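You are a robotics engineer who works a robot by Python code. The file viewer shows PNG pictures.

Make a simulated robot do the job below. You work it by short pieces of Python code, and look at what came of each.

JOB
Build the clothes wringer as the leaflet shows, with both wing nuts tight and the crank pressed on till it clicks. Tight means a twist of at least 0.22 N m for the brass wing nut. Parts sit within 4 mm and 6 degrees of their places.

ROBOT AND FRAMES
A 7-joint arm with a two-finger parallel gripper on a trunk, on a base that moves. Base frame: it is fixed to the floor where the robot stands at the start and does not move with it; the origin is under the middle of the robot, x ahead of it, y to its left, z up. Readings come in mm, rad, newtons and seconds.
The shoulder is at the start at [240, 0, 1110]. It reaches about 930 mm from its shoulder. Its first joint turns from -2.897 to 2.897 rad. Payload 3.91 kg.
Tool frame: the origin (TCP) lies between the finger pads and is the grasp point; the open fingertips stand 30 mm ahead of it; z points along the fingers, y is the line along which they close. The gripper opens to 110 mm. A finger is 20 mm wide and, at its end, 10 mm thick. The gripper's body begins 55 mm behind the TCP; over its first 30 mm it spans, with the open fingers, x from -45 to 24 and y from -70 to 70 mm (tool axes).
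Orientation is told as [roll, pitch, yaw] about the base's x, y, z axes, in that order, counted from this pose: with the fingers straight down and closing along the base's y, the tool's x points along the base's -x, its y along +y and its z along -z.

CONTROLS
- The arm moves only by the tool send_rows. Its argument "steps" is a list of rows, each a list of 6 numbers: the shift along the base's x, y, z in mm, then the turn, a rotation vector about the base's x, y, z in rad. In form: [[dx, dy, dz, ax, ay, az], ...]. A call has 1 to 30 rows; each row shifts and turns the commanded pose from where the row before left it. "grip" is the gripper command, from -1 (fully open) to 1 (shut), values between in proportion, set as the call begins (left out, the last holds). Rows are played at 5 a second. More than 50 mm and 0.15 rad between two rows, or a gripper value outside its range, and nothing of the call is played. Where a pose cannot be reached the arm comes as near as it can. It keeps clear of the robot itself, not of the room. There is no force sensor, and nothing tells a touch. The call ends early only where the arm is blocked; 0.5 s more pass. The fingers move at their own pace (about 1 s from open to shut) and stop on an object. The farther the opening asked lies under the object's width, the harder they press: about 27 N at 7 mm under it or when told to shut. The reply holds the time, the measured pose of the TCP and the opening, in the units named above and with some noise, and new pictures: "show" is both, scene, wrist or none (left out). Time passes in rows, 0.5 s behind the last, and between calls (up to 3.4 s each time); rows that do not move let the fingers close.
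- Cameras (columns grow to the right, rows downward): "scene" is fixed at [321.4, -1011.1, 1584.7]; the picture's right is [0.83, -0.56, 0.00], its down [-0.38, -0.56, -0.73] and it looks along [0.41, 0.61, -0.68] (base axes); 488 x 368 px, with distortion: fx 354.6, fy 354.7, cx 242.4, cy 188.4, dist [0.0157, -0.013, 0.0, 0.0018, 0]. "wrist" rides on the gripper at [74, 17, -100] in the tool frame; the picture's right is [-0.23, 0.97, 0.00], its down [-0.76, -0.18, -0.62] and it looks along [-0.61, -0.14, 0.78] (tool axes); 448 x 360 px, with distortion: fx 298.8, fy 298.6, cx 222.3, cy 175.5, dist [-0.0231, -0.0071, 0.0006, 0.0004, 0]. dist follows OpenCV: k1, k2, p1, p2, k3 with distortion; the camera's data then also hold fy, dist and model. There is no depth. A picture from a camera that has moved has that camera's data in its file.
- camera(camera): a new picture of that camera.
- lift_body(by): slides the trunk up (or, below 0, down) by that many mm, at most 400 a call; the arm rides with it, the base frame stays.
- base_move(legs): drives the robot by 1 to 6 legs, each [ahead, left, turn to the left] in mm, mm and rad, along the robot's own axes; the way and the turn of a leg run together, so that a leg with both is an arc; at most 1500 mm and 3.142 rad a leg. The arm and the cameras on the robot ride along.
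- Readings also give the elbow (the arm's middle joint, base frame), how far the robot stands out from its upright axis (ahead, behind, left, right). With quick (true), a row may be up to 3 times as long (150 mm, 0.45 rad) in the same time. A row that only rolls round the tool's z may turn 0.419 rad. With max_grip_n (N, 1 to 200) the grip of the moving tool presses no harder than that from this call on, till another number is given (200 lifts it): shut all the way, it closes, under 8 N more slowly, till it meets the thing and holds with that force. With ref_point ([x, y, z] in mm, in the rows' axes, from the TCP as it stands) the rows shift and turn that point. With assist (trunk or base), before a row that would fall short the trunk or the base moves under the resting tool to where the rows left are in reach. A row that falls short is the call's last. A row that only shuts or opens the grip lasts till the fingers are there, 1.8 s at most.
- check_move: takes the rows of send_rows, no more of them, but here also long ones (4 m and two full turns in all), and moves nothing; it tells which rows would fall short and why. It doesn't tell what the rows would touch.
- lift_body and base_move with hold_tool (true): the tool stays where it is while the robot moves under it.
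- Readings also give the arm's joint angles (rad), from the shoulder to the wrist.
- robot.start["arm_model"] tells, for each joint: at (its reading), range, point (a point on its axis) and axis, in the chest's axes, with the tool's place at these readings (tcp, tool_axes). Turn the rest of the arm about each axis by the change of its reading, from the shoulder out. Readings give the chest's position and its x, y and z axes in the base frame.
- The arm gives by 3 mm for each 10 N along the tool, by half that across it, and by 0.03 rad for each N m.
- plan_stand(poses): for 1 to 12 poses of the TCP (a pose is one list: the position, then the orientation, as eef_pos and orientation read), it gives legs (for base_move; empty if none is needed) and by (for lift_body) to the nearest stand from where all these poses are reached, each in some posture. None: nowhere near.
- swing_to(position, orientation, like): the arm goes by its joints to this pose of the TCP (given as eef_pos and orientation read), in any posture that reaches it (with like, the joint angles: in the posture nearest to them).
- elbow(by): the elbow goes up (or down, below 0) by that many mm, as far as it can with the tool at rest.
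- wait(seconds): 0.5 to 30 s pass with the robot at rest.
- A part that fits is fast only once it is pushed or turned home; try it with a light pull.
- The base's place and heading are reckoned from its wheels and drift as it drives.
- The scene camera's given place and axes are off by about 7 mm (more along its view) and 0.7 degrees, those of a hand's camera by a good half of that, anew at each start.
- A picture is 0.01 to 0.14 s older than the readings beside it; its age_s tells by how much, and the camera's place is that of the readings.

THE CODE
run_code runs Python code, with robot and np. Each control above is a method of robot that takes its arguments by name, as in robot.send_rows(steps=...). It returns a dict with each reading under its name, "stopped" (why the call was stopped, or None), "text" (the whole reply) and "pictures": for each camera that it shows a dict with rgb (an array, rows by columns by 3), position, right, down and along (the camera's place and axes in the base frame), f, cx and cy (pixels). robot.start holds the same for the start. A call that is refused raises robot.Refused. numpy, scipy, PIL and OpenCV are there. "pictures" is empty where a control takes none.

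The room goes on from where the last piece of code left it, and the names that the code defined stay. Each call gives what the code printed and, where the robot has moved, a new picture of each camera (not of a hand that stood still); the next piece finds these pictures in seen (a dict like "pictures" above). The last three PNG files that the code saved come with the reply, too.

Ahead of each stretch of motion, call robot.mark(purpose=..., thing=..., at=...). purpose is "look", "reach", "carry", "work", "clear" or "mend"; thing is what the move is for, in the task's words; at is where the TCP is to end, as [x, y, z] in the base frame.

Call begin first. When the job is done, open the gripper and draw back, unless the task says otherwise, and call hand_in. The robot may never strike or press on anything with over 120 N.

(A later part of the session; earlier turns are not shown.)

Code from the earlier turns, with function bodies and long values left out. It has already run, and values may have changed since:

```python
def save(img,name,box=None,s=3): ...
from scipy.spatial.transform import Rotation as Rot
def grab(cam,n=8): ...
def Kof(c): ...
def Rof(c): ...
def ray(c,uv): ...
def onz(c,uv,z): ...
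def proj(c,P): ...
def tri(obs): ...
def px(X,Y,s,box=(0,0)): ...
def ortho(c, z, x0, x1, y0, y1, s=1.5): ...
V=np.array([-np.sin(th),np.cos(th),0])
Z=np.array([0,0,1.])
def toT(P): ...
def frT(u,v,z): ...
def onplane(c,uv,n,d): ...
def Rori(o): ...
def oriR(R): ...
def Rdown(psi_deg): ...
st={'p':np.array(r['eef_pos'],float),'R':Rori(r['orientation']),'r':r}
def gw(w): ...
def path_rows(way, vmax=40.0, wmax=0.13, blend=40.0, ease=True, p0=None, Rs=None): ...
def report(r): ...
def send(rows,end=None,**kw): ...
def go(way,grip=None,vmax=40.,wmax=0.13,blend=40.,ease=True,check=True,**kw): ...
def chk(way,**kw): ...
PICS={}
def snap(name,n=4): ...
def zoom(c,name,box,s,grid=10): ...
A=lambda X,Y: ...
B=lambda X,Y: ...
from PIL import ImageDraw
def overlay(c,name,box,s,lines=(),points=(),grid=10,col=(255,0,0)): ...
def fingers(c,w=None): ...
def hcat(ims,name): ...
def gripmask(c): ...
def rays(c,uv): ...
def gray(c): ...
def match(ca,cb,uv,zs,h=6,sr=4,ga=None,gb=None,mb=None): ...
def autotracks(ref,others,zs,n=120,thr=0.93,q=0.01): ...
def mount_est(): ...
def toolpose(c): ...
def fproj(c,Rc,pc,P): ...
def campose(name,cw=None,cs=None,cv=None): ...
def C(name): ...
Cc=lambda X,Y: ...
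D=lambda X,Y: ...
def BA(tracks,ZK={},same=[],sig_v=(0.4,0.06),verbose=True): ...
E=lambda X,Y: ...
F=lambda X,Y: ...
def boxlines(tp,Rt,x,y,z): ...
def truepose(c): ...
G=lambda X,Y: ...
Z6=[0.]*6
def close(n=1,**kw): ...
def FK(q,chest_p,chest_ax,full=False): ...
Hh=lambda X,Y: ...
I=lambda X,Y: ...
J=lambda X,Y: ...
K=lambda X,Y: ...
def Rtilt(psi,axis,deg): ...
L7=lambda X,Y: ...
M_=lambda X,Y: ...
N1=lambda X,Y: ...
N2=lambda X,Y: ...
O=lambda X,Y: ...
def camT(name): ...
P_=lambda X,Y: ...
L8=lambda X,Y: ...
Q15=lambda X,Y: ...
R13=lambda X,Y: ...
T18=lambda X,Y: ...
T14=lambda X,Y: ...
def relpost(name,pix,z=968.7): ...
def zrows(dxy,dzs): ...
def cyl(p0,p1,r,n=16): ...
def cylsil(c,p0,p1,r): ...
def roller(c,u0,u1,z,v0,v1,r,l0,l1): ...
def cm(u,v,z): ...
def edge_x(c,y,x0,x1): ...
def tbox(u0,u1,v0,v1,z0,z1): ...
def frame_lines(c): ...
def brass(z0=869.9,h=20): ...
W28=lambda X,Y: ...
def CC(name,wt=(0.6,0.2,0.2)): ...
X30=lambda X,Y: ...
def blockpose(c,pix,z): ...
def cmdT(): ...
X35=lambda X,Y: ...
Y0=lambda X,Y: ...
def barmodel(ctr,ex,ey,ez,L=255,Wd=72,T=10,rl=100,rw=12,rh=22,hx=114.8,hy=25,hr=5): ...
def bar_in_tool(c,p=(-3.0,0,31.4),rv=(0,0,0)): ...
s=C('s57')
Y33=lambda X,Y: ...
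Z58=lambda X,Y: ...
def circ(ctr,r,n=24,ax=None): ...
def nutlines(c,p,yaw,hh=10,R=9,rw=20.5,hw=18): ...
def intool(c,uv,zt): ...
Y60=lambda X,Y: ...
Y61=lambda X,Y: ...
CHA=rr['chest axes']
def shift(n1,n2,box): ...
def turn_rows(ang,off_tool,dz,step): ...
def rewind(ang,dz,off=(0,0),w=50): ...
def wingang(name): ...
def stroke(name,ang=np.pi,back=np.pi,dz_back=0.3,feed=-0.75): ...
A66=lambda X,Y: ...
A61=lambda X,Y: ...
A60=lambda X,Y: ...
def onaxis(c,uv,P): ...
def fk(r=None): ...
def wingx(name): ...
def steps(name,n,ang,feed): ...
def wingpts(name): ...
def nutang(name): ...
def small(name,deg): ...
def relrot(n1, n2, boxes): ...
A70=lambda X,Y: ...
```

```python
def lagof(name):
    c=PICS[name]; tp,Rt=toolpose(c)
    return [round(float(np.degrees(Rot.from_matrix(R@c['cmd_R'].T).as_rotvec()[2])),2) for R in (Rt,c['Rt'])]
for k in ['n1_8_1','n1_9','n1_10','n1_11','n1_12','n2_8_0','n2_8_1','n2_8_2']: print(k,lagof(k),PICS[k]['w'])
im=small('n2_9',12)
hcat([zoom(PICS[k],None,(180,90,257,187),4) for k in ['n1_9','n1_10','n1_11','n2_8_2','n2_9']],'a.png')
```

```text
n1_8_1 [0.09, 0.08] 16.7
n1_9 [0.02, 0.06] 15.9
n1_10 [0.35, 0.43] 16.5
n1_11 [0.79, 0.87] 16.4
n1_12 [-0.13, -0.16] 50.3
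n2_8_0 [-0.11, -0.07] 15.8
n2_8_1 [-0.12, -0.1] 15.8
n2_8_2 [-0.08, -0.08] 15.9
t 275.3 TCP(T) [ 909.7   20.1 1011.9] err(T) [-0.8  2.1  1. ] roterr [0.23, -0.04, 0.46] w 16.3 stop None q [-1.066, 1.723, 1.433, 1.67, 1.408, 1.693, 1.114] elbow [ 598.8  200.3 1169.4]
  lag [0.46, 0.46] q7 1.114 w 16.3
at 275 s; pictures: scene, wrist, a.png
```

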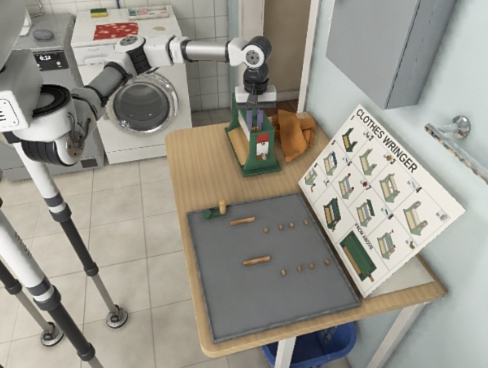

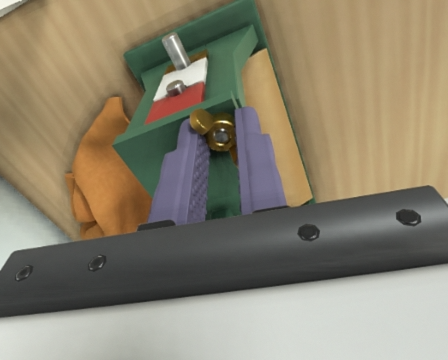

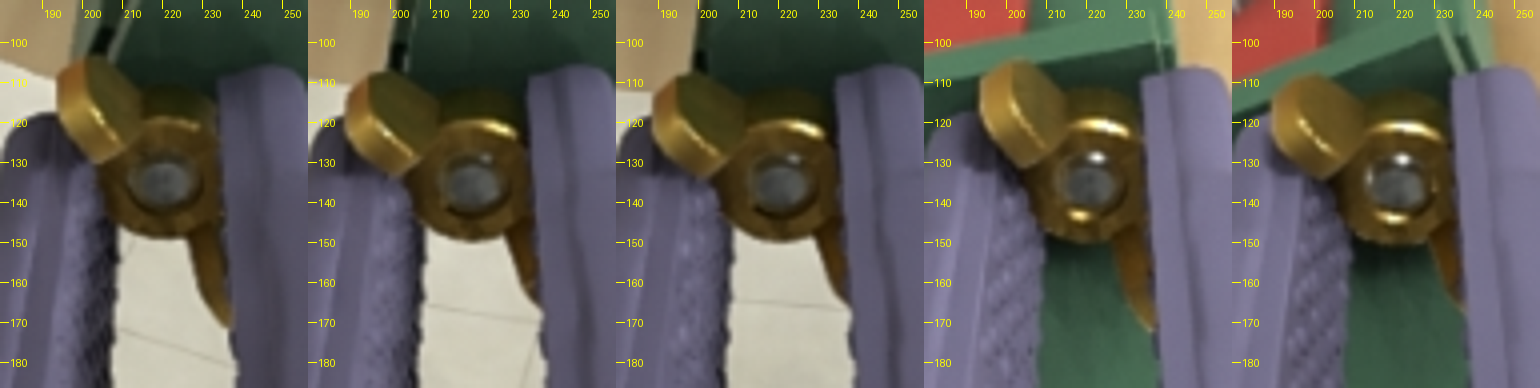

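```python
im=small('n2_10',5)
hcat([zoom(PICS[k],None,(180,90,257,187),4) for k in ['n1_10','n1_11','n2_9','n2_10']],'a.png')
```

```text
t 275.8 TCP(T) [ 909.7   20.2 1011.9] err(T) [-0.8  2.2  1. ] roterr [0.27, -0.31, 0.3] w 16.5 stop None q [-1.07, 1.717, 1.429, 1.674, 1.414, 1.695, 1.201] elbow [ 602.3  201.1 1167.5]
  lag [0.27, 0.3] q7 1.201 w 16.5
at 276 s; pictures: scene, wrist, a.png
```

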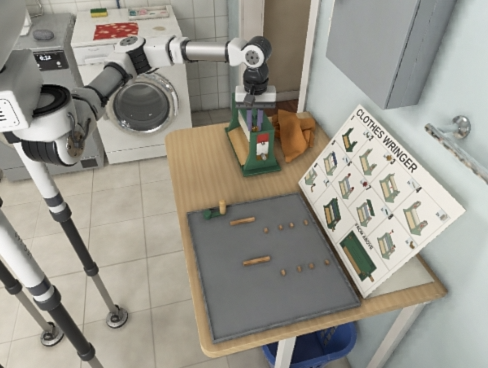

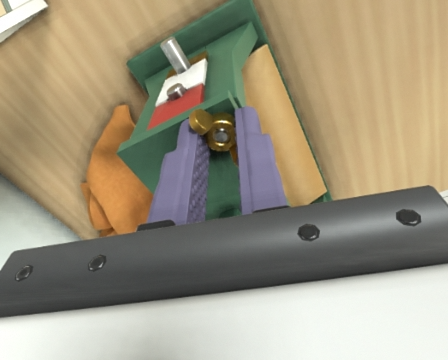

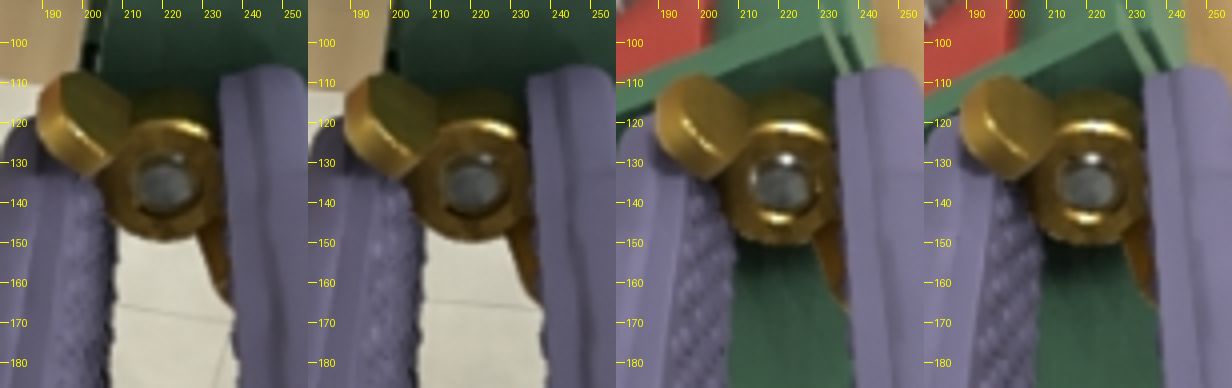

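```python
im=small('n2_11',5)
hcat([zoom(PICS[k],None,(180,90,257,187),4) for k in ['n1_11','n2_9','n2_10','n2_11']],'a.png')
```

```text
t 276.3 TCP(T) [ 909.8   20.2 1011.8] err(T) [-0.7  2.2  0.9] roterr [0.17, 0.12, 0.83] w 16.4 stop None q [-1.066, 1.716, 1.428, 1.669, 1.415, 1.7, 1.281] elbow [ 598.6  200.4 1165.4]
  lag [0.71, 0.83] q7 1.281 w 16.4
at 276 s; pictures: scene, wrist, a.png
```

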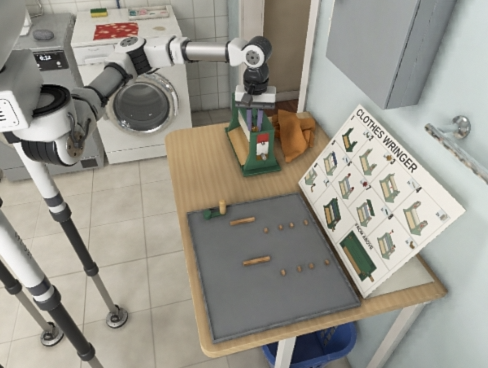

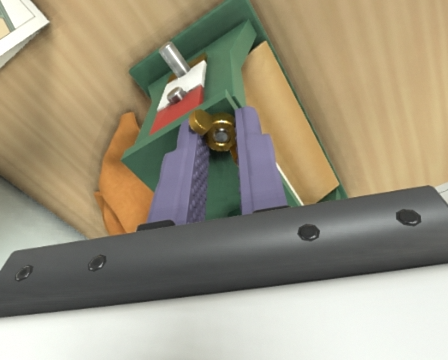

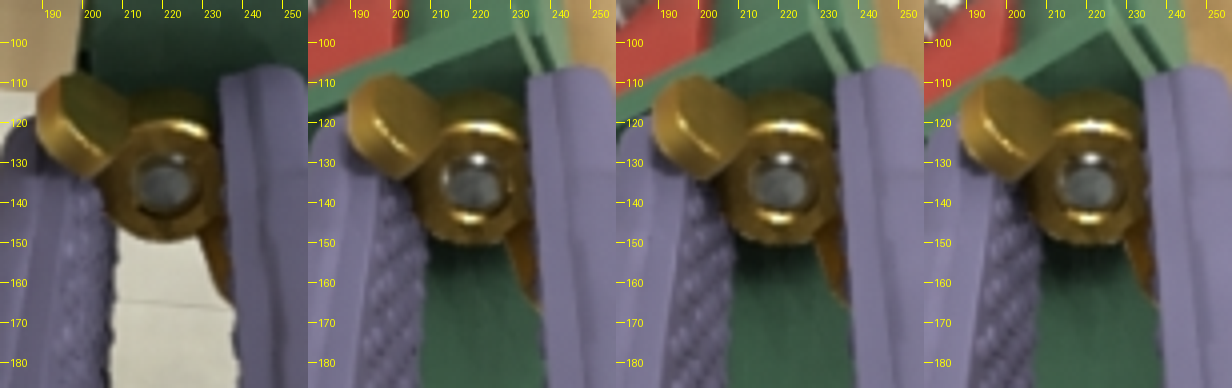

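```python
robot.mark(purpose='clear',thing='second wing nut',at=[float(x) for x in frT(909.5,19,1012)])
send([Z6],grip=gw(50)); c=snap('n2_12',4); print(lagof('n2_11'),lagof('n2_12'))
hcat([zoom(PICS[k],None,(110,20,330,220),3) for k in ['n2_11','n2_12']],'a.png')
```

```text
t 277.1 TCP(T) [ 909.8   20.1 1011.9] err(T) [-0.7  2.1  1. ] roterr [0.23, -0.03, -0.31] w 49.8 stop None q [-1.065, 1.714, 1.428, 1.669, 1.415, 1.702, 1.299] elbow [ 602.6  203.5 1163.8]
[0.71, 0.83] [-0.31, -0.31]
at 277 s; pictures: scene, wrist, a.png
```

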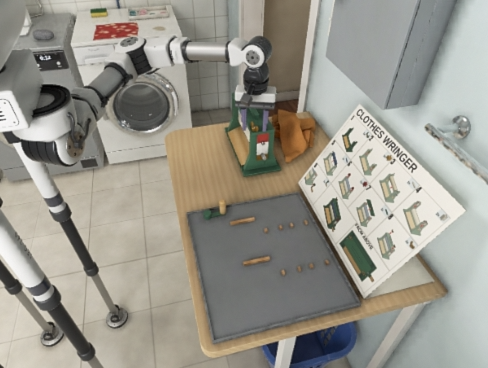

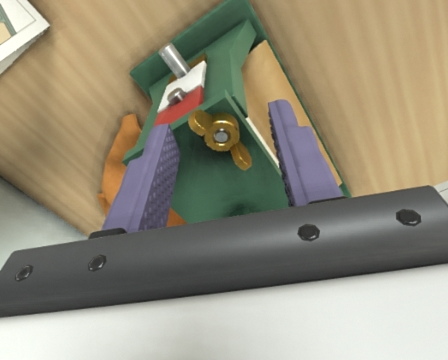

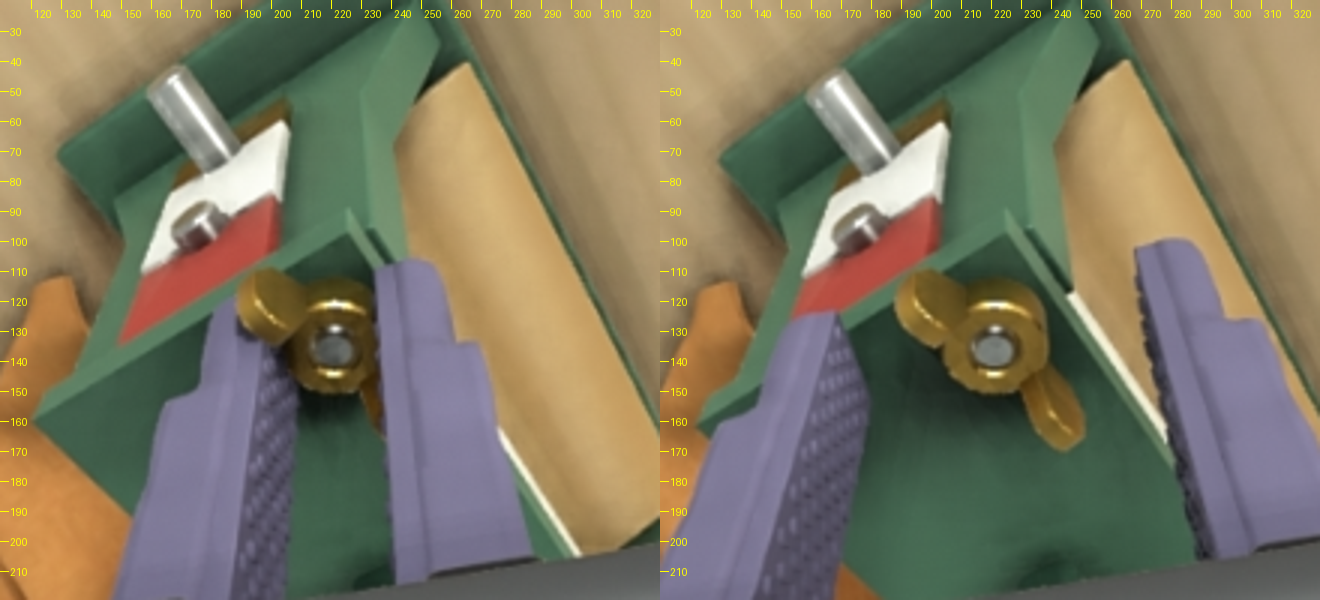

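```python
print(relrot('n2_11','n2_12',[(0,0,60,70),(95,110,135,200),(300,20,420,150)]))
s=grab('scene',6); s.pop('all'); PICS['s80']=s
zoom(s,'a.png',(185,180,265,240),12)
hcat([zoom(PICS['w33'],None,(280,105,370,175),7),zoom(PICS['w58'],None,(130,30,220,120),7)],'b.png')
hcat([zoom(PICS['w35'],None,(360,140,440,210),7),zoom(PICS['w51'],None,(0,0,448,360),2)],'c.png')
```

```text
Traceback (most recent call last):
  File "code125", line 1, in <module>
    print(relrot('n2_11','n2_12',[(0,0,60,70),(95,110,135,200),(300,20,420,150)]))
          ~~~~~~^^^^^^^^^^^^^^^^^^^^^^^^^^^^^^^^^^^^^^^^^^^^^^^^^^^^^^^^^^^^^^^^^
  File "code105", line 9, in relrot
    s=shift(n1,n2,bx); uv=np.array([(bx[0]+bx[2])/2,(bx[1]+bx[3])/2]); d1=ray(c1,uv); d2=ray(c1,uv+np.array(s[:2]))
  File "code89", line 11, in shift
    res=cv2.matchTemplate(b[box[1]-m:box[3]+m,box[0]-m:box[2]+m],a,cv2.TM_CCOEFF_NORMED); _,mx,_,(x,y)=cv2.minMaxLoc(res)
cv2.error: OpenCV(4.12.0) /io/opencv/modules/imgproc/src/templmatch.cpp:587: error: (-215:Assertion failed) corr.rows <= img.rows + templ.rows - 1 && corr.cols <= img.cols + templ.cols - 1 in function 'crossCorr'
at 277 s; pictures: none, as the robot has not moved
```

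```python
print(relrot('n2_11','n2_12',[(14,14,60,70),(300,20,420,150)]))
s=grab('scene',6); s.pop('all'); PICS['s80']=s
zoom(s,'a.png',(185,180,265,240),12)
hcat([zoom(PICS['w33'],None,(280,105,370,175),7),zoom(PICS['w58'],None,(130,30,220,120),7)],'b.png')
hcat([zoom(PICS['w35'],None,(360,140,440,210),7),zoom(PICS['w51'],None,(0,0,448,360),2)],'c.png')
```

```text
[(0.91, [0.91, 3.87, 0.99]), (0.72, [0.88, -2.75, 0.96])]
at 277 s; pictures: a.png, b.png, c.png
```

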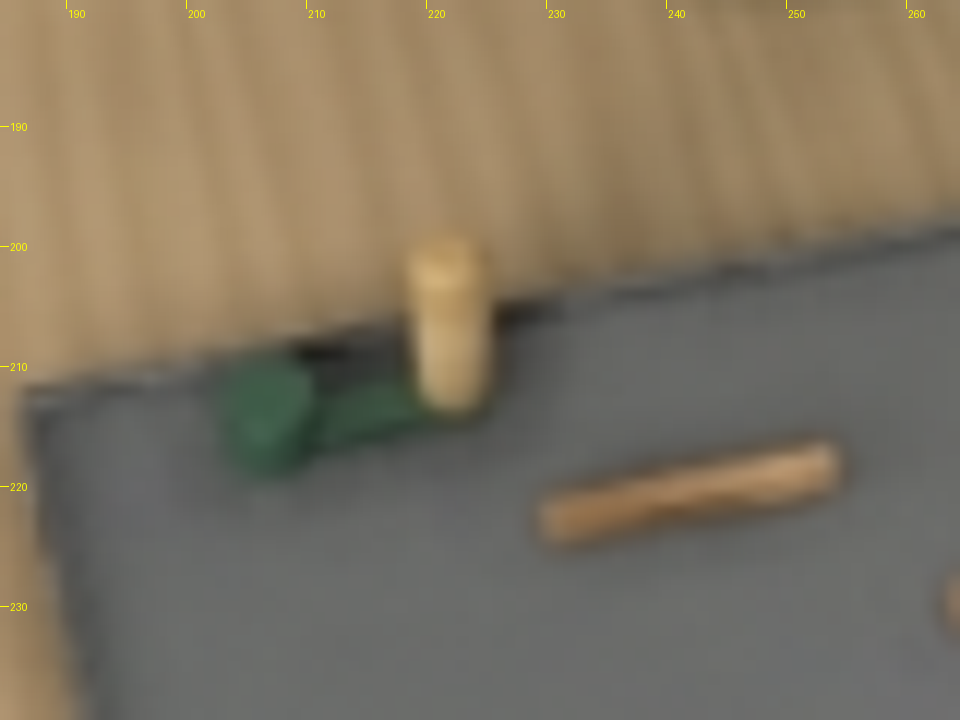

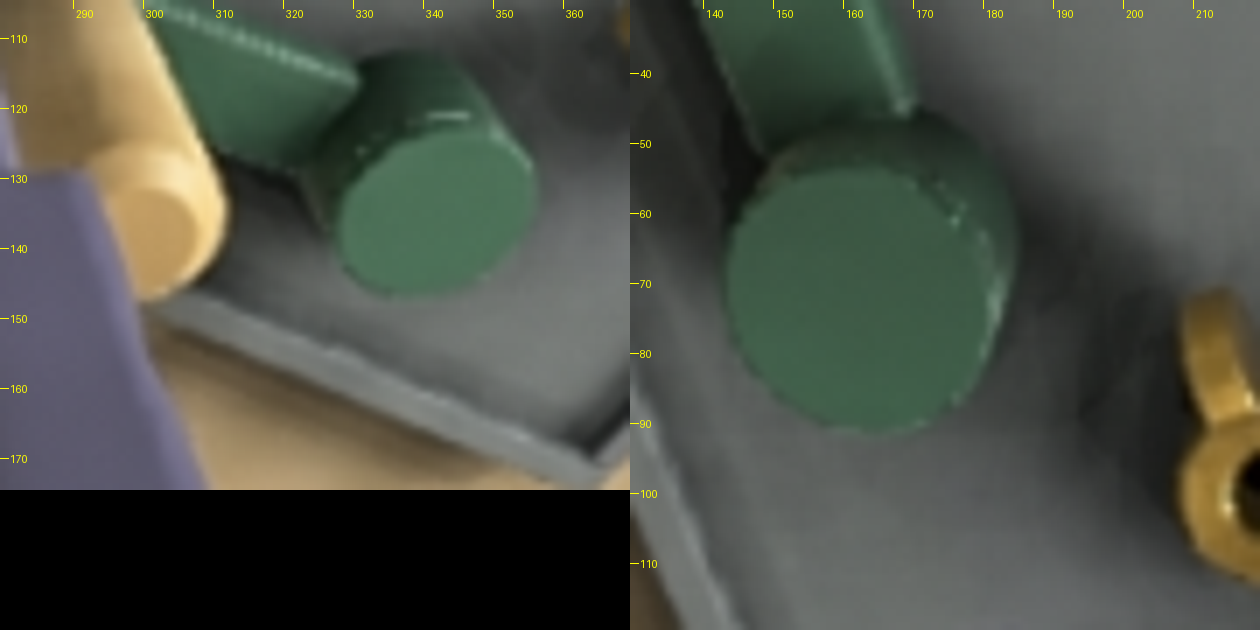

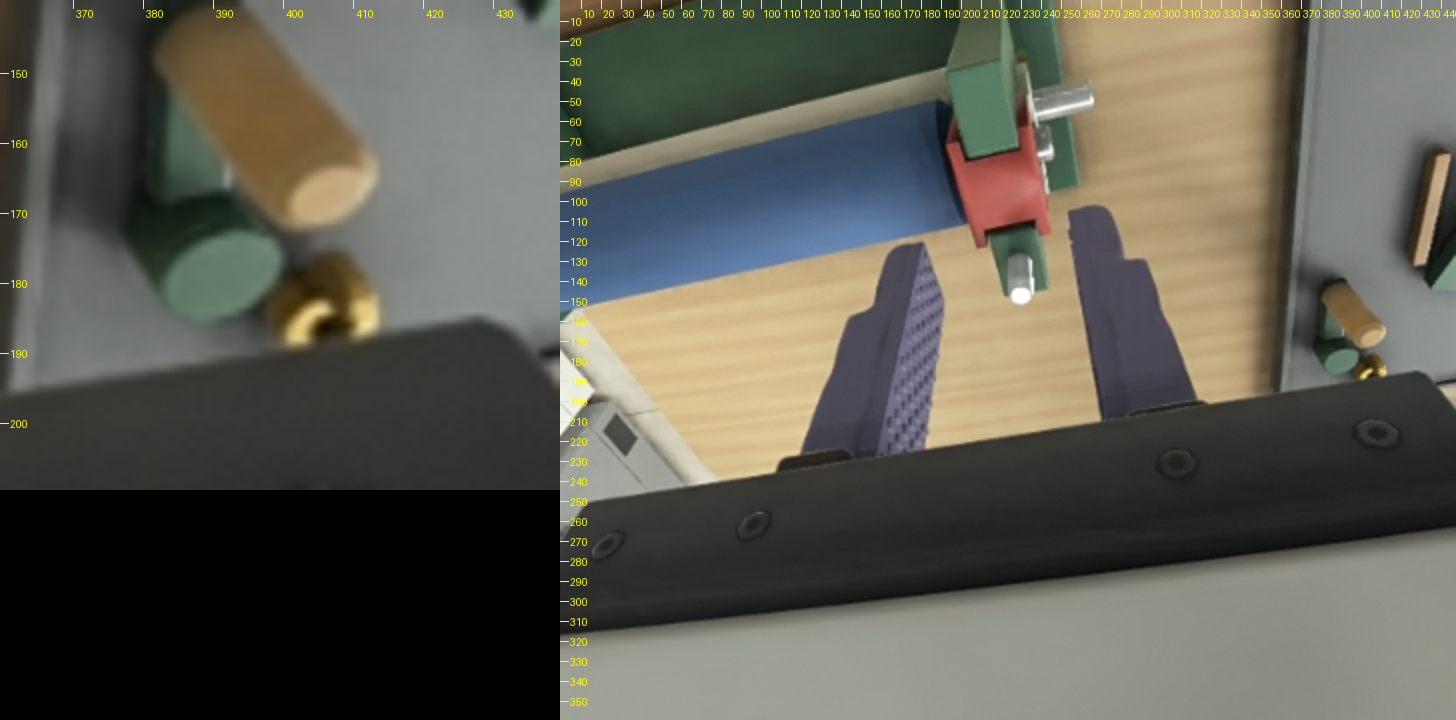

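```python
Ph=frT(722,-155,848); Pk=frT(770,-150,876)
good=[]
for k in PICS:
    if k[0] in 'sS': continue
    try: c=CC(k)
    except Exception as e: continue
    X=(Ph-c['position'])@Rof(c).T
    if X[2]<20: continue
    uv=proj(c,Ph)[0]; 
    if 5<uv[0]<443 and 5<uv[1]<250-uv[0]*0.15 and abs(X[0]/X[2])<1 and abs(X[1]/X[2])<1:
        good.append(k); print(k,uv.round(1),'dist',round(float(np.linalg.norm(X))),'cam',toT(c['position']))
ims=[]
for k in good:
    c=CC(k); uv=proj(c,frT(745,-152,850))[0]; d=np.linalg.norm(c['position']-Ph); h=int(55*300/d); s=max(2,int(380/(2*h)))
    b=(int(uv[0])-h,int(uv[1])-h,int(uv[0])+h,int(uv[1])+h); im=zoom(c,None,b,s,grid=20); ImageDraw.Draw(im).text((30,30),k,fill=(255,0,0)); ims.append(im)
print(len(ims))
hcat(ims[:4],'a.png'); hcat(ims[4:8],'b.png') if len(ims)>4 else None; hcat(ims[8:13],'c.png') if len(ims)>8 else None
```

```text
w1 [422.9 142.3] dist 587 cam [ 393.5 -413.3 1260. ]
w33 [339.1 137.8] dist 248 cam [ 855.1 -227.5 1044.7]
w34 [364.5 186.6] dist 207 cam [ 856.7 -223.3  989.8]
w35 [389.7 179.2] dist 444 cam [1010.7    2.3 1146.2]
w49 [388.8 182. ] dist 441 cam [1010.8    1.5 1142.6]
w51 [388.5 180.7] dist 440 cam [1008.8    1.5 1143. ]
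w58 [155.7  72.5] dist 178 cam [ 771.  -203.9 1011.7]
w59 [137.  101.4] dist 134 cam [ 771.3 -197.5  965. ]
w60 [152.1  74.5] dist 163 cam [ 771.6 -197.3  997. ]
w73 [ 25.6 114.3] dist 440 cam [ 878.3   93.2 1176.3]
n2_2a [441.  140.9] dist 401 cam [ 980.8  -17.2 1122.1]
n2_6a [394.2 181.9] dist 411 cam [ 986.9    3.  1120. ]
n2_7_0 [394.9 181.9] dist 410 cam [ 986.8    2.3 1118.8]
n2_8_0 [394.3 181.7] dist 410 cam [ 986.5    3.2 1118.9]
14
at 277 s; pictures: a.png, b.png, c.png
```

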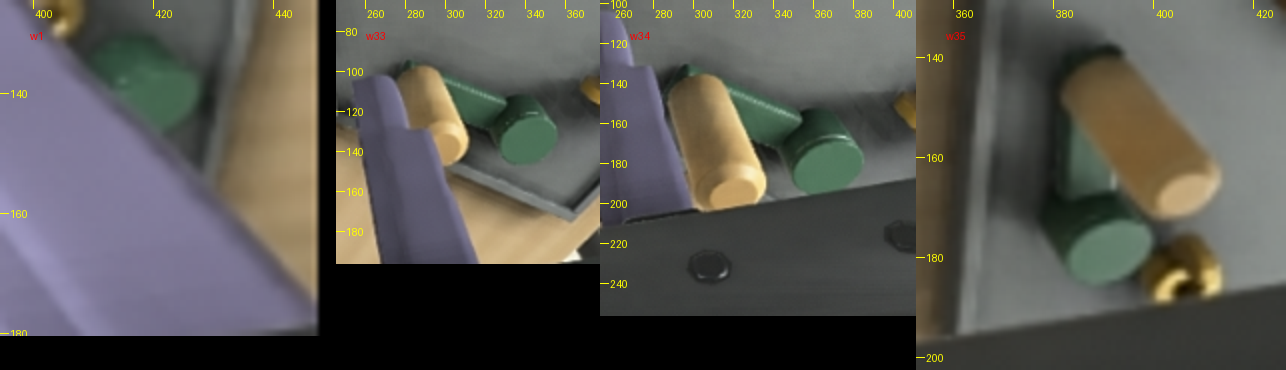

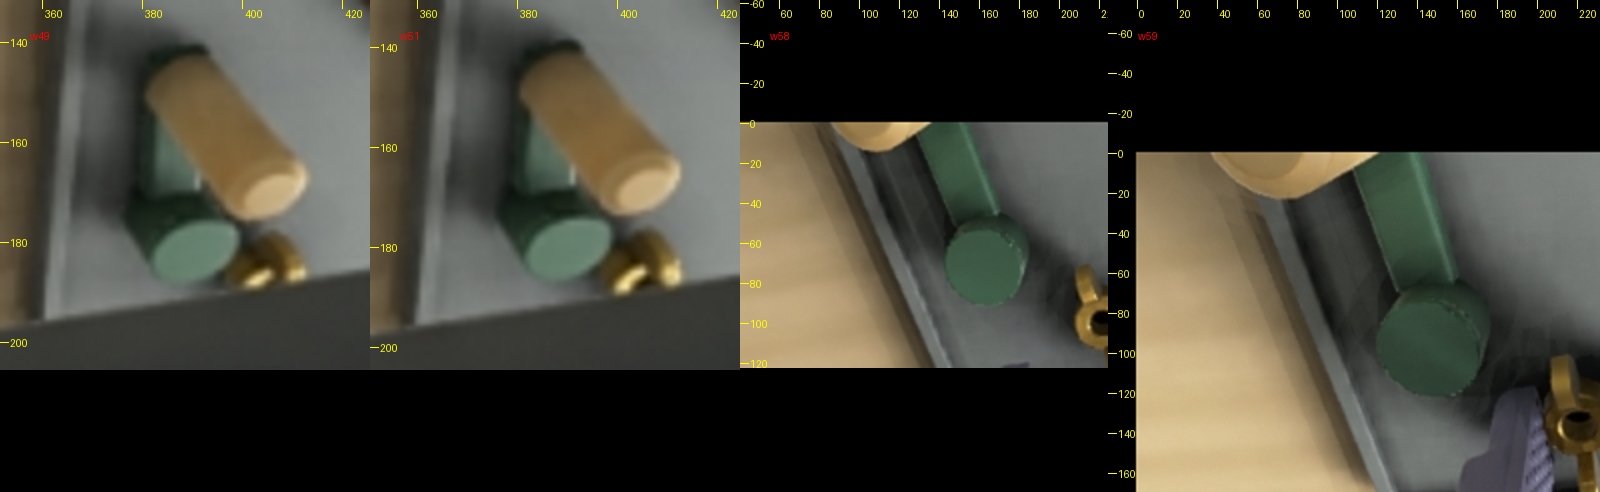

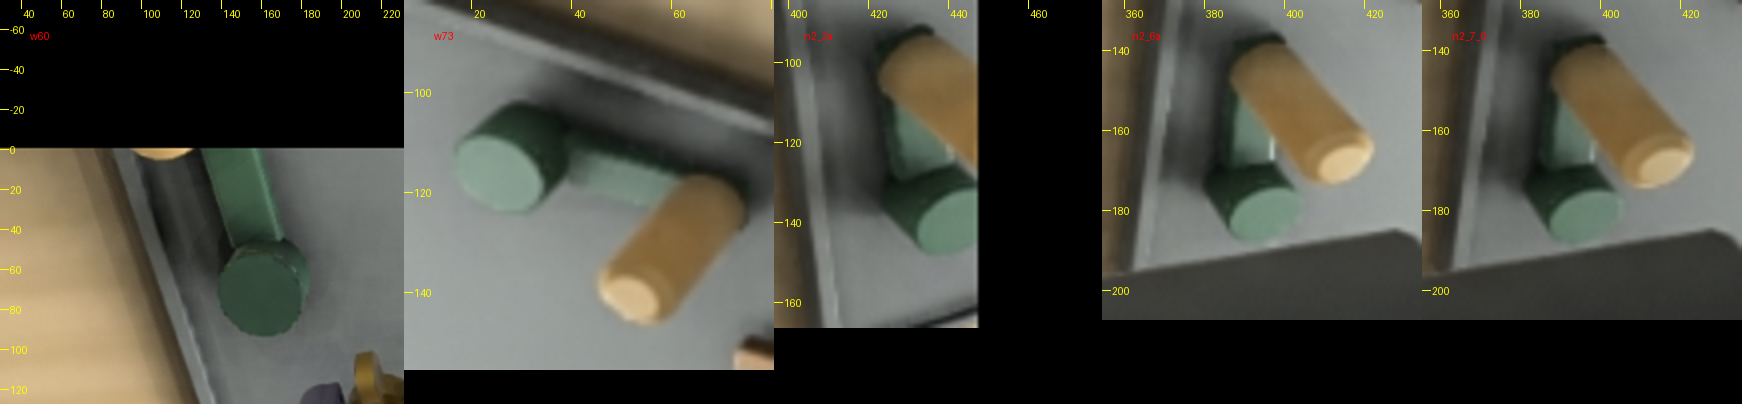

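```python
hub_obs=[('w33',(341.5,135)),('w58',(162.3,72.2)),('w35',(391,178.6)),('w59',px(1429-1108,342,2,(137-123-14,-76))),('w73',px(498-404,173,5,(6,81))),('w34',px(827-600,164,2,(252,98)))]
print(hub_obs)
hcat([zoom(PICS['w59'],None,(100,40,190,130),7),zoom(PICS['w34'],None,(280,120,390,210),7)],'a.png')
hcat([zoom(PICS['w73'],None,(10,95,85,155),10),zoom(PICS['n2_8_0'],None,(370,130,430,195),10)],'b.png')
hcat([zoom(PICS['w60'],None,(90,0,190,100),7),zoom(PICS['w33'],None,(270,90,370,160),7)],'c.png')
```

```text
[('w33', (341.5, 135)), ('w58', (162.3, 72.2)), ('w35', (391, 178.6)), ('w59', (160.0, 94.5)), ('w73', (24.3, 115.1)), ('w34', (365.0, 179.5))]
at 277 s; pictures: a.png, b.png, c.png
```

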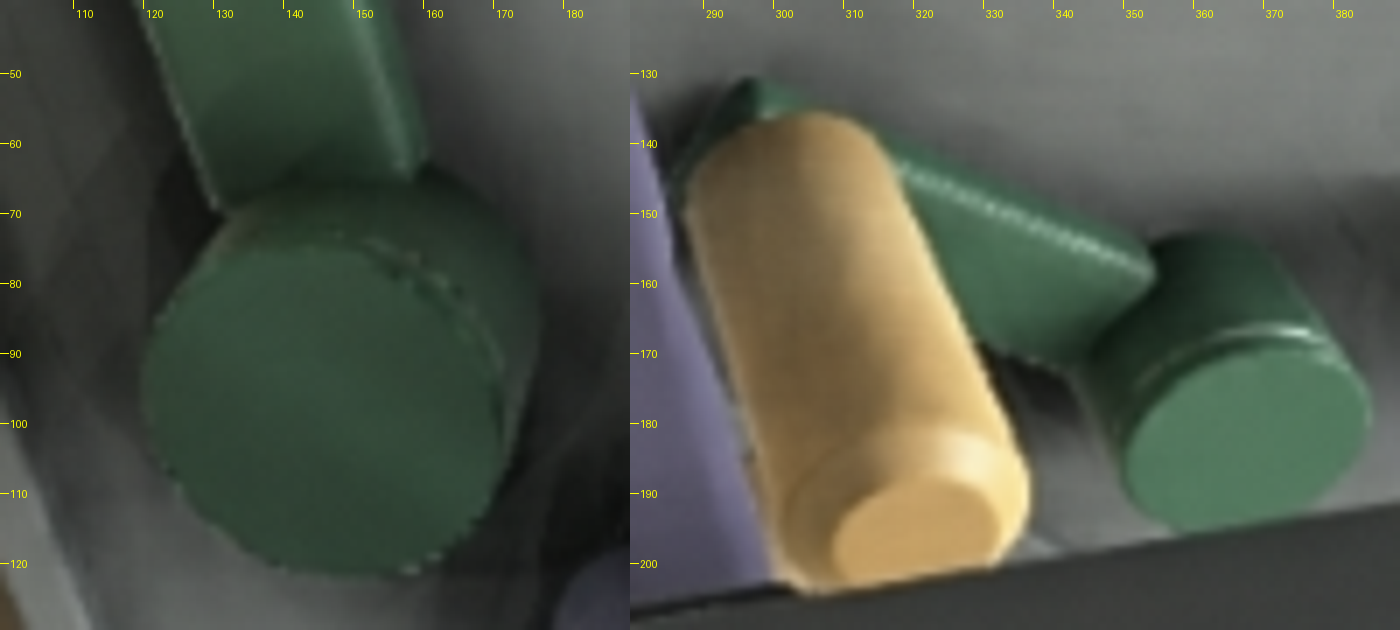

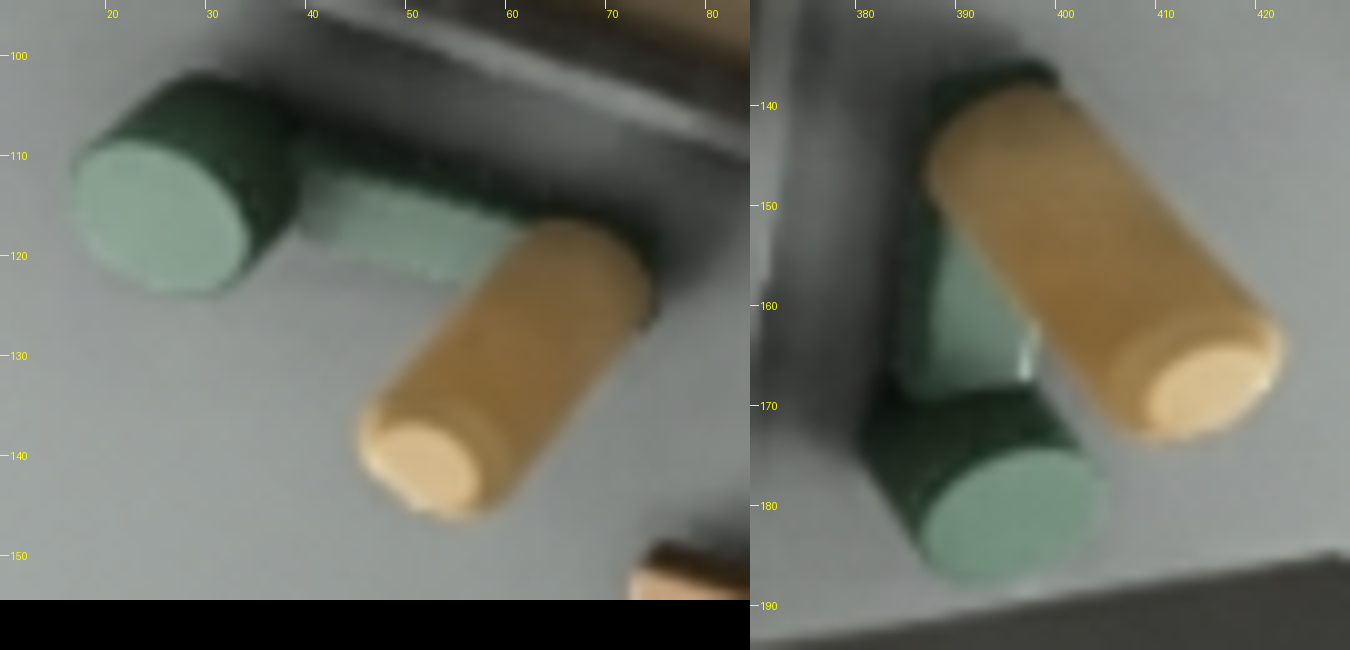

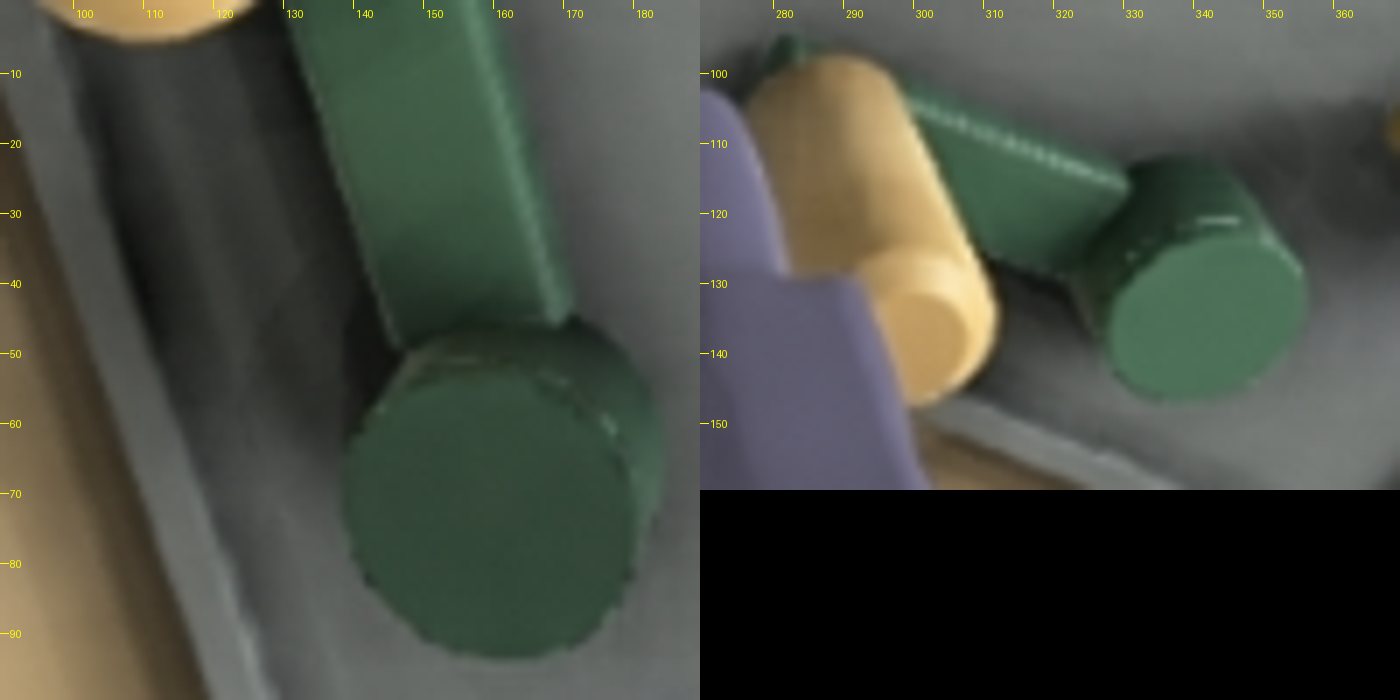

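```python
hub_obs=[('w33',(341.6,135)),('w58',(162.0,72.5)),('w35',(391,178.6)),('w59',(145.3,98.4)),('w73',(25.5,116.2)),('w34',(367.3,182.6)),('n2_8_0',(395.7,181.0)),('w60',(159.2,73.2))]
P,res=tri([(CC(k),uv) for k,uv in hub_obs]); print(toT(P),res); HUB=toT(P)
han_obs=[('w33',(299.6,138)),('w35',(406.5,167.5)),('w73',(51.7,141.2)),('w34',(320.3,196.0)),('n2_8_0',(415.6,168.0))]
P,res=tri([(CC(k),uv) for k,uv in han_obs]); print(toT(P),res); HAN=toT(P)
print(np.linalg.norm((HAN-HUB)[:2]),np.degrees(np.arctan2(*(HAN-HUB)[1::-1])))
def crank_lines(c,O,ex,ez,rh=11,hh=18,L=48,aw=6,az=(0,7),rk=9,hk=50):
    # O: centre of hub's bore face; ez: out of the hub (to the cap); ex: along arm
    ey=np.cross(ez,ex); M=np.stack([ex,ey,ez],1)
    Ls=cylsil(c,O,O+ez*hh,rh)+cylsil(c,O+ex*L+ez*az[1],O+ex*L+ez*hk,rk)
    Ls+=boxlines(O,M,(9,L+7),(-aw,aw),az)
    return Ls
ex=frT(*(HAN-HUB)[:2],0); ex/=np.linalg.norm(ex)
O=frT(HUB[0],HUB[1],828)
kw=dict(hh=HUB[2]-828,L=np.linalg.norm((HAN-HUB)[:2]),hk=HAN[2]-828)
def show4(kw):
    hcat([overlay(CC('w59'),None,(100,0,190,130),6,crank_lines(CC('w59'),O,ex,Z,**kw)),overlay(CC('w34'),None,(280,120,390,210),7,crank_lines(CC('w34'),O,ex,Z,**kw))],'a.png')
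    hcat([overlay(CC('w73'),None,(10,95,85,155),10,crank_lines(CC('w73'),O,ex,Z,**kw)),overlay(CC('n2_8_0'),None,(370,130,430,195),10,crank_lines(CC('n2_8_0'),O,ex,Z,**kw))],'b.png')
show4(kw)
```

```text
[ 721.4 -157.9  846.6] [array([-0.1, -0.7]), array([-0.6, -1. ]), array([ 0.5, -0.1]), array([-0.6,  2.1]), array([ 0.2, -0.6]), array([ 0.4, -0.2]), array([ 0.5, -0. ]), array([-0.8,  0.7])]
[ 767.  -155.6  879.9] [array([-0.6,  0. ]), array([ 0.6, -0.4]), array([ 0.4, -0.6]), array([0.9, 0.2]), array([0.1, 0.7])]
45.60640837468738 2.931988903143298
at 277 s; pictures: a.png, b.png
```

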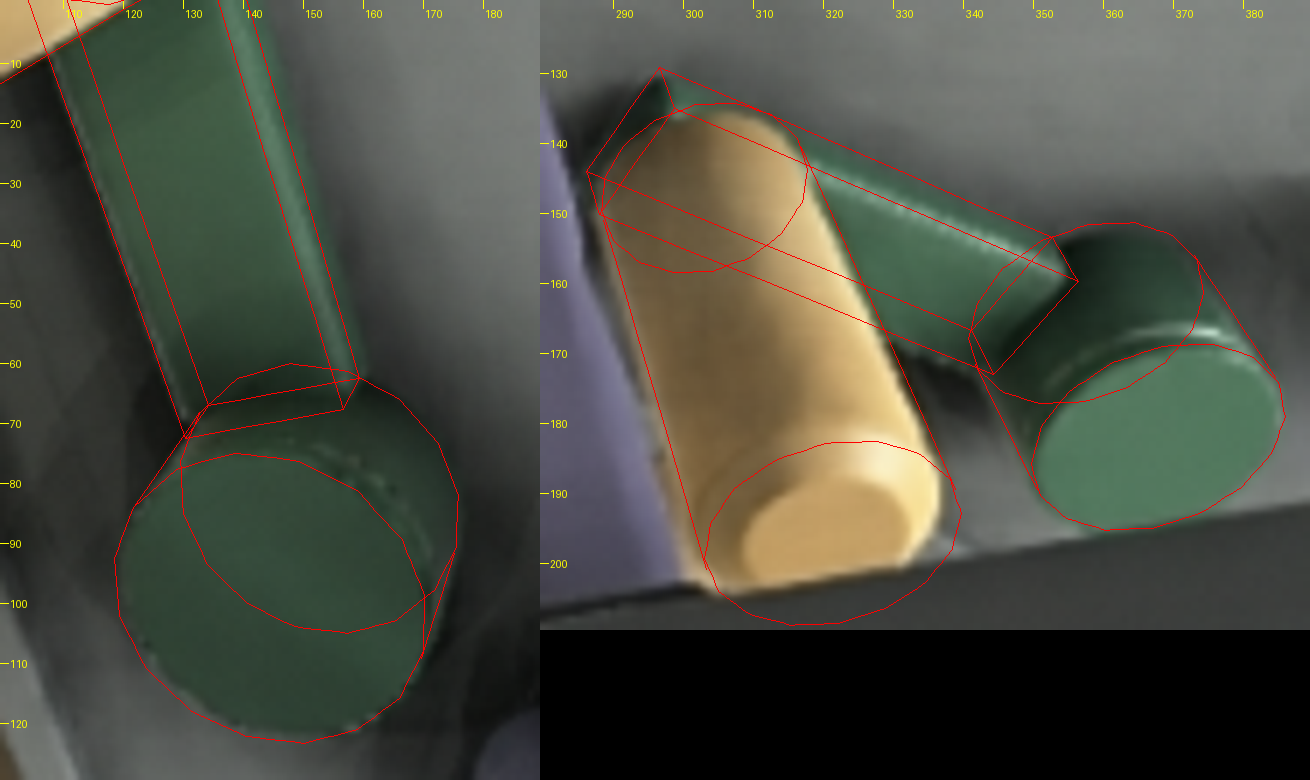

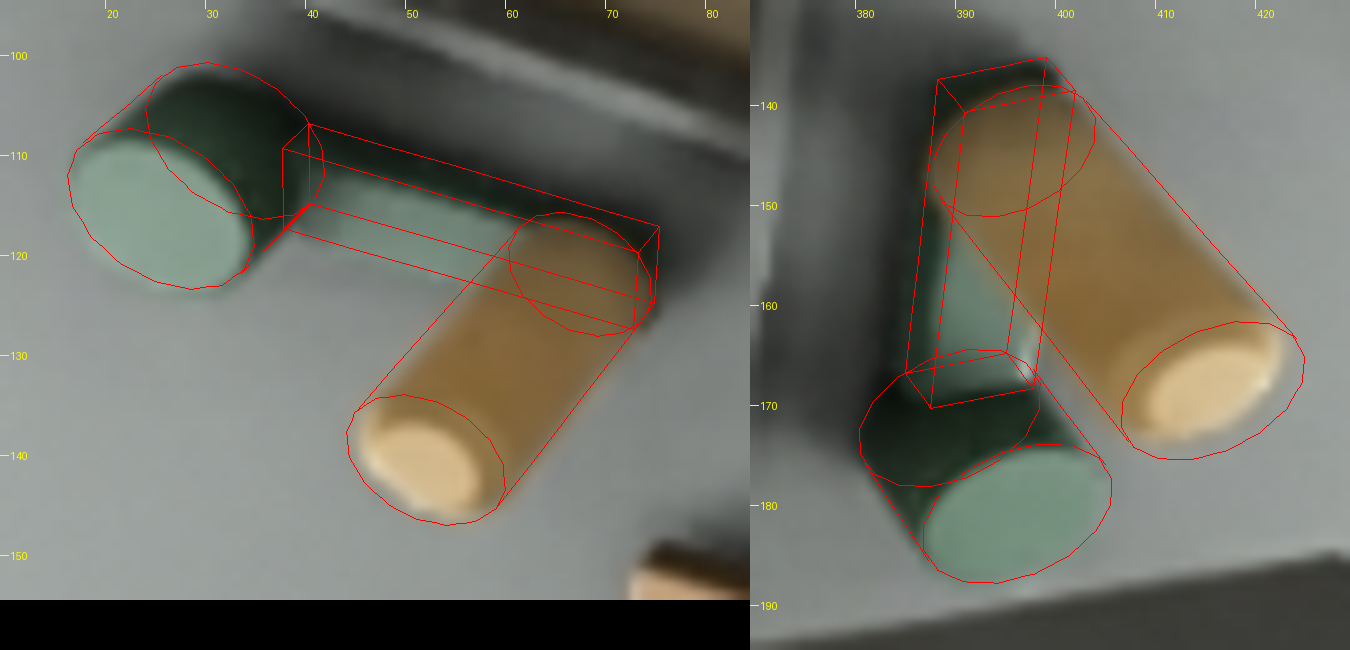

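```python
am=robot.start['arm_model']
print(am)
ex0=ex.copy()
def crank_tool(ez,ex,a):
    a=np.radians(a); zt=-ez*np.cos(a)+ex*np.sin(a); xt=-ex*np.cos(a)-ez*np.sin(a); yt=np.cross(zt,xt); return np.stack([xt,yt,zt],1)
for a in (15,20,25,30):
    Rp=crank_tool(Z,ex0,a); Rq=crank_tool(-V,-Z,a)
    pp=frT(HUB[0],HUB[1],838)-Rp[:,2]*20; pq=frT(934.3,-11.5,893)-Rq[:,2]*20
    poses=[list(pp)+list(oriR(Rp)),list(pq)+list(oriR(Rq)),list(pq-40*V)+list(oriR(Rq))]
    print(a,robot.plan_stand(poses=[[float(x) for x in p] for p in poses])['text'])
```

```text
{'at': [0.2145, 1.89316, 1.03306, 2.06996, 1.01089, 1.84883, 0.68731], 'range': [[-2.86234, 2.86234], [-1.15192, 2.16421], [-2.56563, 2.56563], [0.03491, 2.56563], [-2.86234, 2.86234], [-2.00713, 2.00713], [-3.00197, 3.00197]], 'point': [[100.0, 0.0, 100.0], [100.0, 0.0, 0.0], [200.1, -21.8, 34.2], [421.6, -101.1, 131.2], [358.9, -191.2, 180.9], [176.9, -340.5, 248.1], [176.9, -340.5, 178.1]], 'axis': [[0.0, 0.0, -1.0], [-0.2129, -0.9771, 0.0], [0.9268, -0.2019, 0.3168], [0.1568, -0.5583, -0.8147], [-0.7434, -0.6098, 0.2748], [0.6342, -0.7732, 0.0], [-0.0003, -0.0003, -1.0]], 'slides': [False, False, False, False, False, False, False], 'tcp': [176.8, -340.5, 43.1], 'tool_axes': [[-1.0, 0.0004, 0.0003], [0.0004, 1.0, -0.0003], [-0.0003, -0.0003, -1.0]]}
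15 legs: []
by: -100.0
20 legs: []
by: -200.0
25 legs: []
by: -200.0
30 legs: [[0.0, -225.0, 0.0]]
by: 0.0
at 277 s; pictures: scene, wrist
```

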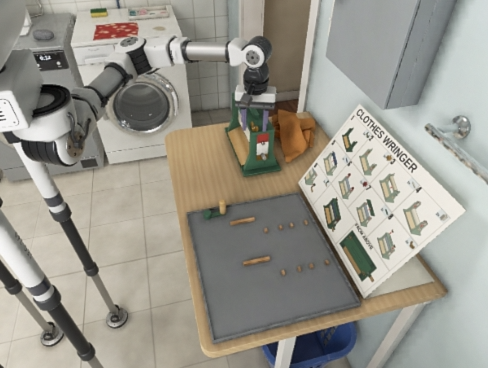

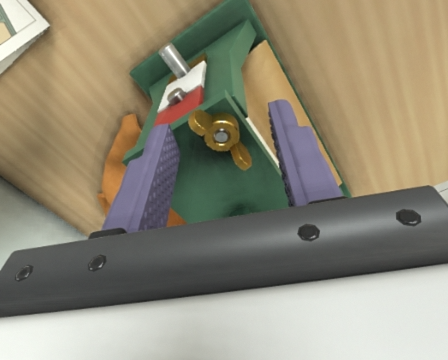

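```python
from scipy.optimize import least_squares
RNG=np.array(am['range']); q_now=np.array(st['r']['joint angles']); CP=np.array([248.7,-184.2,st['r']['chest position'][2]])
p,R,pts=FK(q_now,CP,CHA,True); print([toT(x) for x in pts],toT(p))
def ik(p,R,q0,cp=None,cha=None,fix=None,w0=0.02,lim=0.0):
    cp=CP if cp is None else cp; cha=CHA if cha is None else cha
    def f(q):
        pp,RR=FK(q,cp,cha); e=[*(pp-p),*(200*Rot.from_matrix(RR@R.T).as_rotvec()),*(w0*(q-q0))]
        if fix is not None: e.append(300*(q[fix[0]]-fix[1]))
        return np.array(e)
    lo,hi=RNG[:,0]+lim,RNG[:,1]-lim
    s=least_squares(f,np.clip(q0,lo+1e-4,hi-1e-4),bounds=(lo,hi)); return s.x,float(np.linalg.norm(s.fun[:6]))
def family(p,R,n=40,cp=None,cha=None,seed=0):
    rs=np.random.RandomState(seed); out=[]
    for i in range(n):
        q,e=ik(p,R,rs.uniform(RNG[:,0],RNG[:,1])*0.8,cp,cha)
        if e<0.5: out.append(q)
    out.sort(key=lambda q:q[0]); 
    for q in out:
        pts=FK(q,CP if cp is None else cp,CHA if cha is None else cha,True)[2]; print(np.round(q,2).tolist(),'margin',round(float(np.minimum(q-RNG[:,0],RNG[:,1]-q).min()),2),'elbow',toT(pts[3]).round())
    return out
a=25
Rp=crank_tool(Z,ex0,a); Rq=crank_tool(-V,-Z,a)
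pp=frT(HUB[0],HUB[1],838)-Rp[:,2]*20; pq=frT(934.3,-11.5,893)-Rq[:,2]*20
print('pick'); F1=family(pp,Rp); print('press'); F2=family(pq,Rq)
```

```text
[array([ 395.7,  -92. , 1209.4]), array([ 395.7,  -92. , 1109.4]), array([ 448.3,    1.1, 1124.8]), array([ 600.9,  200.6, 1165.8]), array([ 713.2,  161.6, 1185.8]), array([ 909.1,   18. , 1216.6]), array([ 908.9,   18.4, 1146.6])] [ 908.5   18.9 1011.6]
pick
press
[-2.14, -1.15, 1.69, 1.54, -0.95, 1.19, -1.26] margin 0.0 elbow [ 601. -354.  967.]
[-2.14, -1.15, 1.69, 1.54, -0.95, 1.19, -1.26] margin 0.0 elbow [ 601. -354.  967.]
[-2.14, -1.15, 1.69, 1.54, -0.95, 1.19, -1.26] margin 0.0 elbow [ 601. -354.  967.]
[-2.14, -1.15, 1.69, 1.54, 2.2, -1.18, 1.88] margin 0.0 elbow [ 601. -354.  967.]
[-2.14, -1.15, 1.69, 1.54, 2.2, -1.18, 1.88] margin 0.0 elbow [ 601. -354.  967.]
[-0.43, 1.79, 2.14, 1.54, -1.25, -2.01, 0.55] margin 0.0 elbow [ 733.   25. 1168.]
[-0.43, 1.79, 2.14, 1.54, 1.89, 2.01, -2.59] margin 0.0 elbow [ 733.   25. 1168.]
[-0.43, 1.79, 2.14, 1.54, 1.89, 2.01, -2.59] margin 0.0 elbow [ 733.   25. 1168.]
[-0.22, 2.0, 2.51, 1.54, 1.57, 1.72, -2.64] margin 0.06 elbow [ 732.  -42. 1233.]
[0.16, 0.58, 0.08, 1.54, 1.26, -2.01, 2.01] margin 0.0 elbow [ 620. -133.  829.]
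[0.16, 0.58, 0.08, 1.54, 1.26, -2.01, 2.01] margin 0.0 elbow [ 620. -133.  829.]
[0.16, 0.58, 0.08, 1.54, 1.26, -2.01, 2.01] margin 0.0 elbow [ 620. -133.  829.]
[0.16, 0.58, 0.08, 1.54, 1.26, -2.01, 2.01] margin 0.0 elbow [ 620. -133.  829.]
[0.16, 0.58, 0.08, 1.54, 1.26, -2.01, 2.01] margin 0.0 elbow [ 620. -133.  829.]
[0.28, 0.59, -0.09, 1.54, -1.81, 1.94, -1.11] margin 0.07 elbow [ 615. -154.  829.]
[0.47, 0.61, -0.36, 1.54, 1.45, -1.83, 2.05] margin 0.17 elbow [ 608. -189.  833.]
[0.55, 0.63, -0.47, 1.54, 1.5, -1.79, 2.05] margin 0.22 elbow [ 606. -203.  837.]
[0.58, 0.64, -0.53, 1.54, 1.53, -1.76, 2.05] margin 0.25 elbow [ 605. -211.  839.]
[0.61, 0.65, -0.57, 1.54, -1.59, 1.74, -1.09] margin 0.26 elbow [ 604. -217.  841.]
[0.62, 2.02, -2.57, 1.54, -2.47, -1.04, 0.83] margin 0.0 elbow [ 680. -273. 1239.]
[0.64, 0.66, -0.61, 1.54, -1.57, 1.72, -1.09] margin 0.28 elbow [ 603. -223.  843.]
[0.91, 0.88, -1.1, 1.54, -1.28, 1.44, -1.13] margin 0.56 elbow [ 596. -300.  892.]
[0.99, 1.49, -1.8, 1.54, -0.45, 0.96, -1.56] margin 0.67 elbow [ 620. -373. 1074.]
[0.99, 1.48, -1.79, 1.54, 2.67, -0.97, 1.6] margin 0.19 elbow [ 619. -374. 1069.]
[1.0, 1.11, -1.4, 1.54, -1.0, 1.22, -1.23] margin 0.79 elbow [ 599. -348.  954.]
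[1.01, 1.17, -1.47, 1.54, -0.92, 1.17, -1.27] margin 0.84 elbow [ 602. -357.  973.]
at 277 s; pictures: none, as the robot has not moved
```

```python
def circ(u,v,r,z=0): return [frT(u+r*np.cos(t),v+r*np.sin(t),z) for t in np.linspace(0,2*np.pi,40)]
print(toT([115.6,-135,0]))
def vis(c,L):
    out=[]
    for l in L:
        l=np.array(l); X=(l-c['position'])@Rof(c).T; ok=(X[:,2]>50)&(np.abs(X[:,0]/X[:,2])<1.0)&(np.abs(X[:,1]/X[:,2])<0.9)
        for i in range(len(l)-1):
            if ok[i] and ok[i+1]: out.append([l[i],l[i+1]])
    return out
Ls=[circ(154,-89,340),circ(60,-330,340)]
ims=[]
for k in ['w1','w2','w3']:
    c=C(k); print(k,toT(c['position']),toT(c['along'])); ims.append(overlay(c,None,(0,0,448,360),1,vis(c,Ls),grid=0))
hcat(ims,'a.png')
c=C('s80'); overlay(c,'b.png',(0,0,488,368),2,vis(c,Ls),grid=0)
c=C('S0'); overlay(c,'c.png',(0,0,488,368),2,vis(c,Ls),grid=0)
```

```text
[153.9 -89.    0. ]
w1 [ 393.7 -412.7 1259.6] [ 0.6 -0.1 -0.8]
w2 [ 583.3 -458.4 1118.5] [ 0.6 -0.1 -0.8]
w3 [ 631.7 -476.9 1033.2] [ 0.6 -0.1 -0.8]
at 277 s; pictures: a.png, b.png, c.png
```

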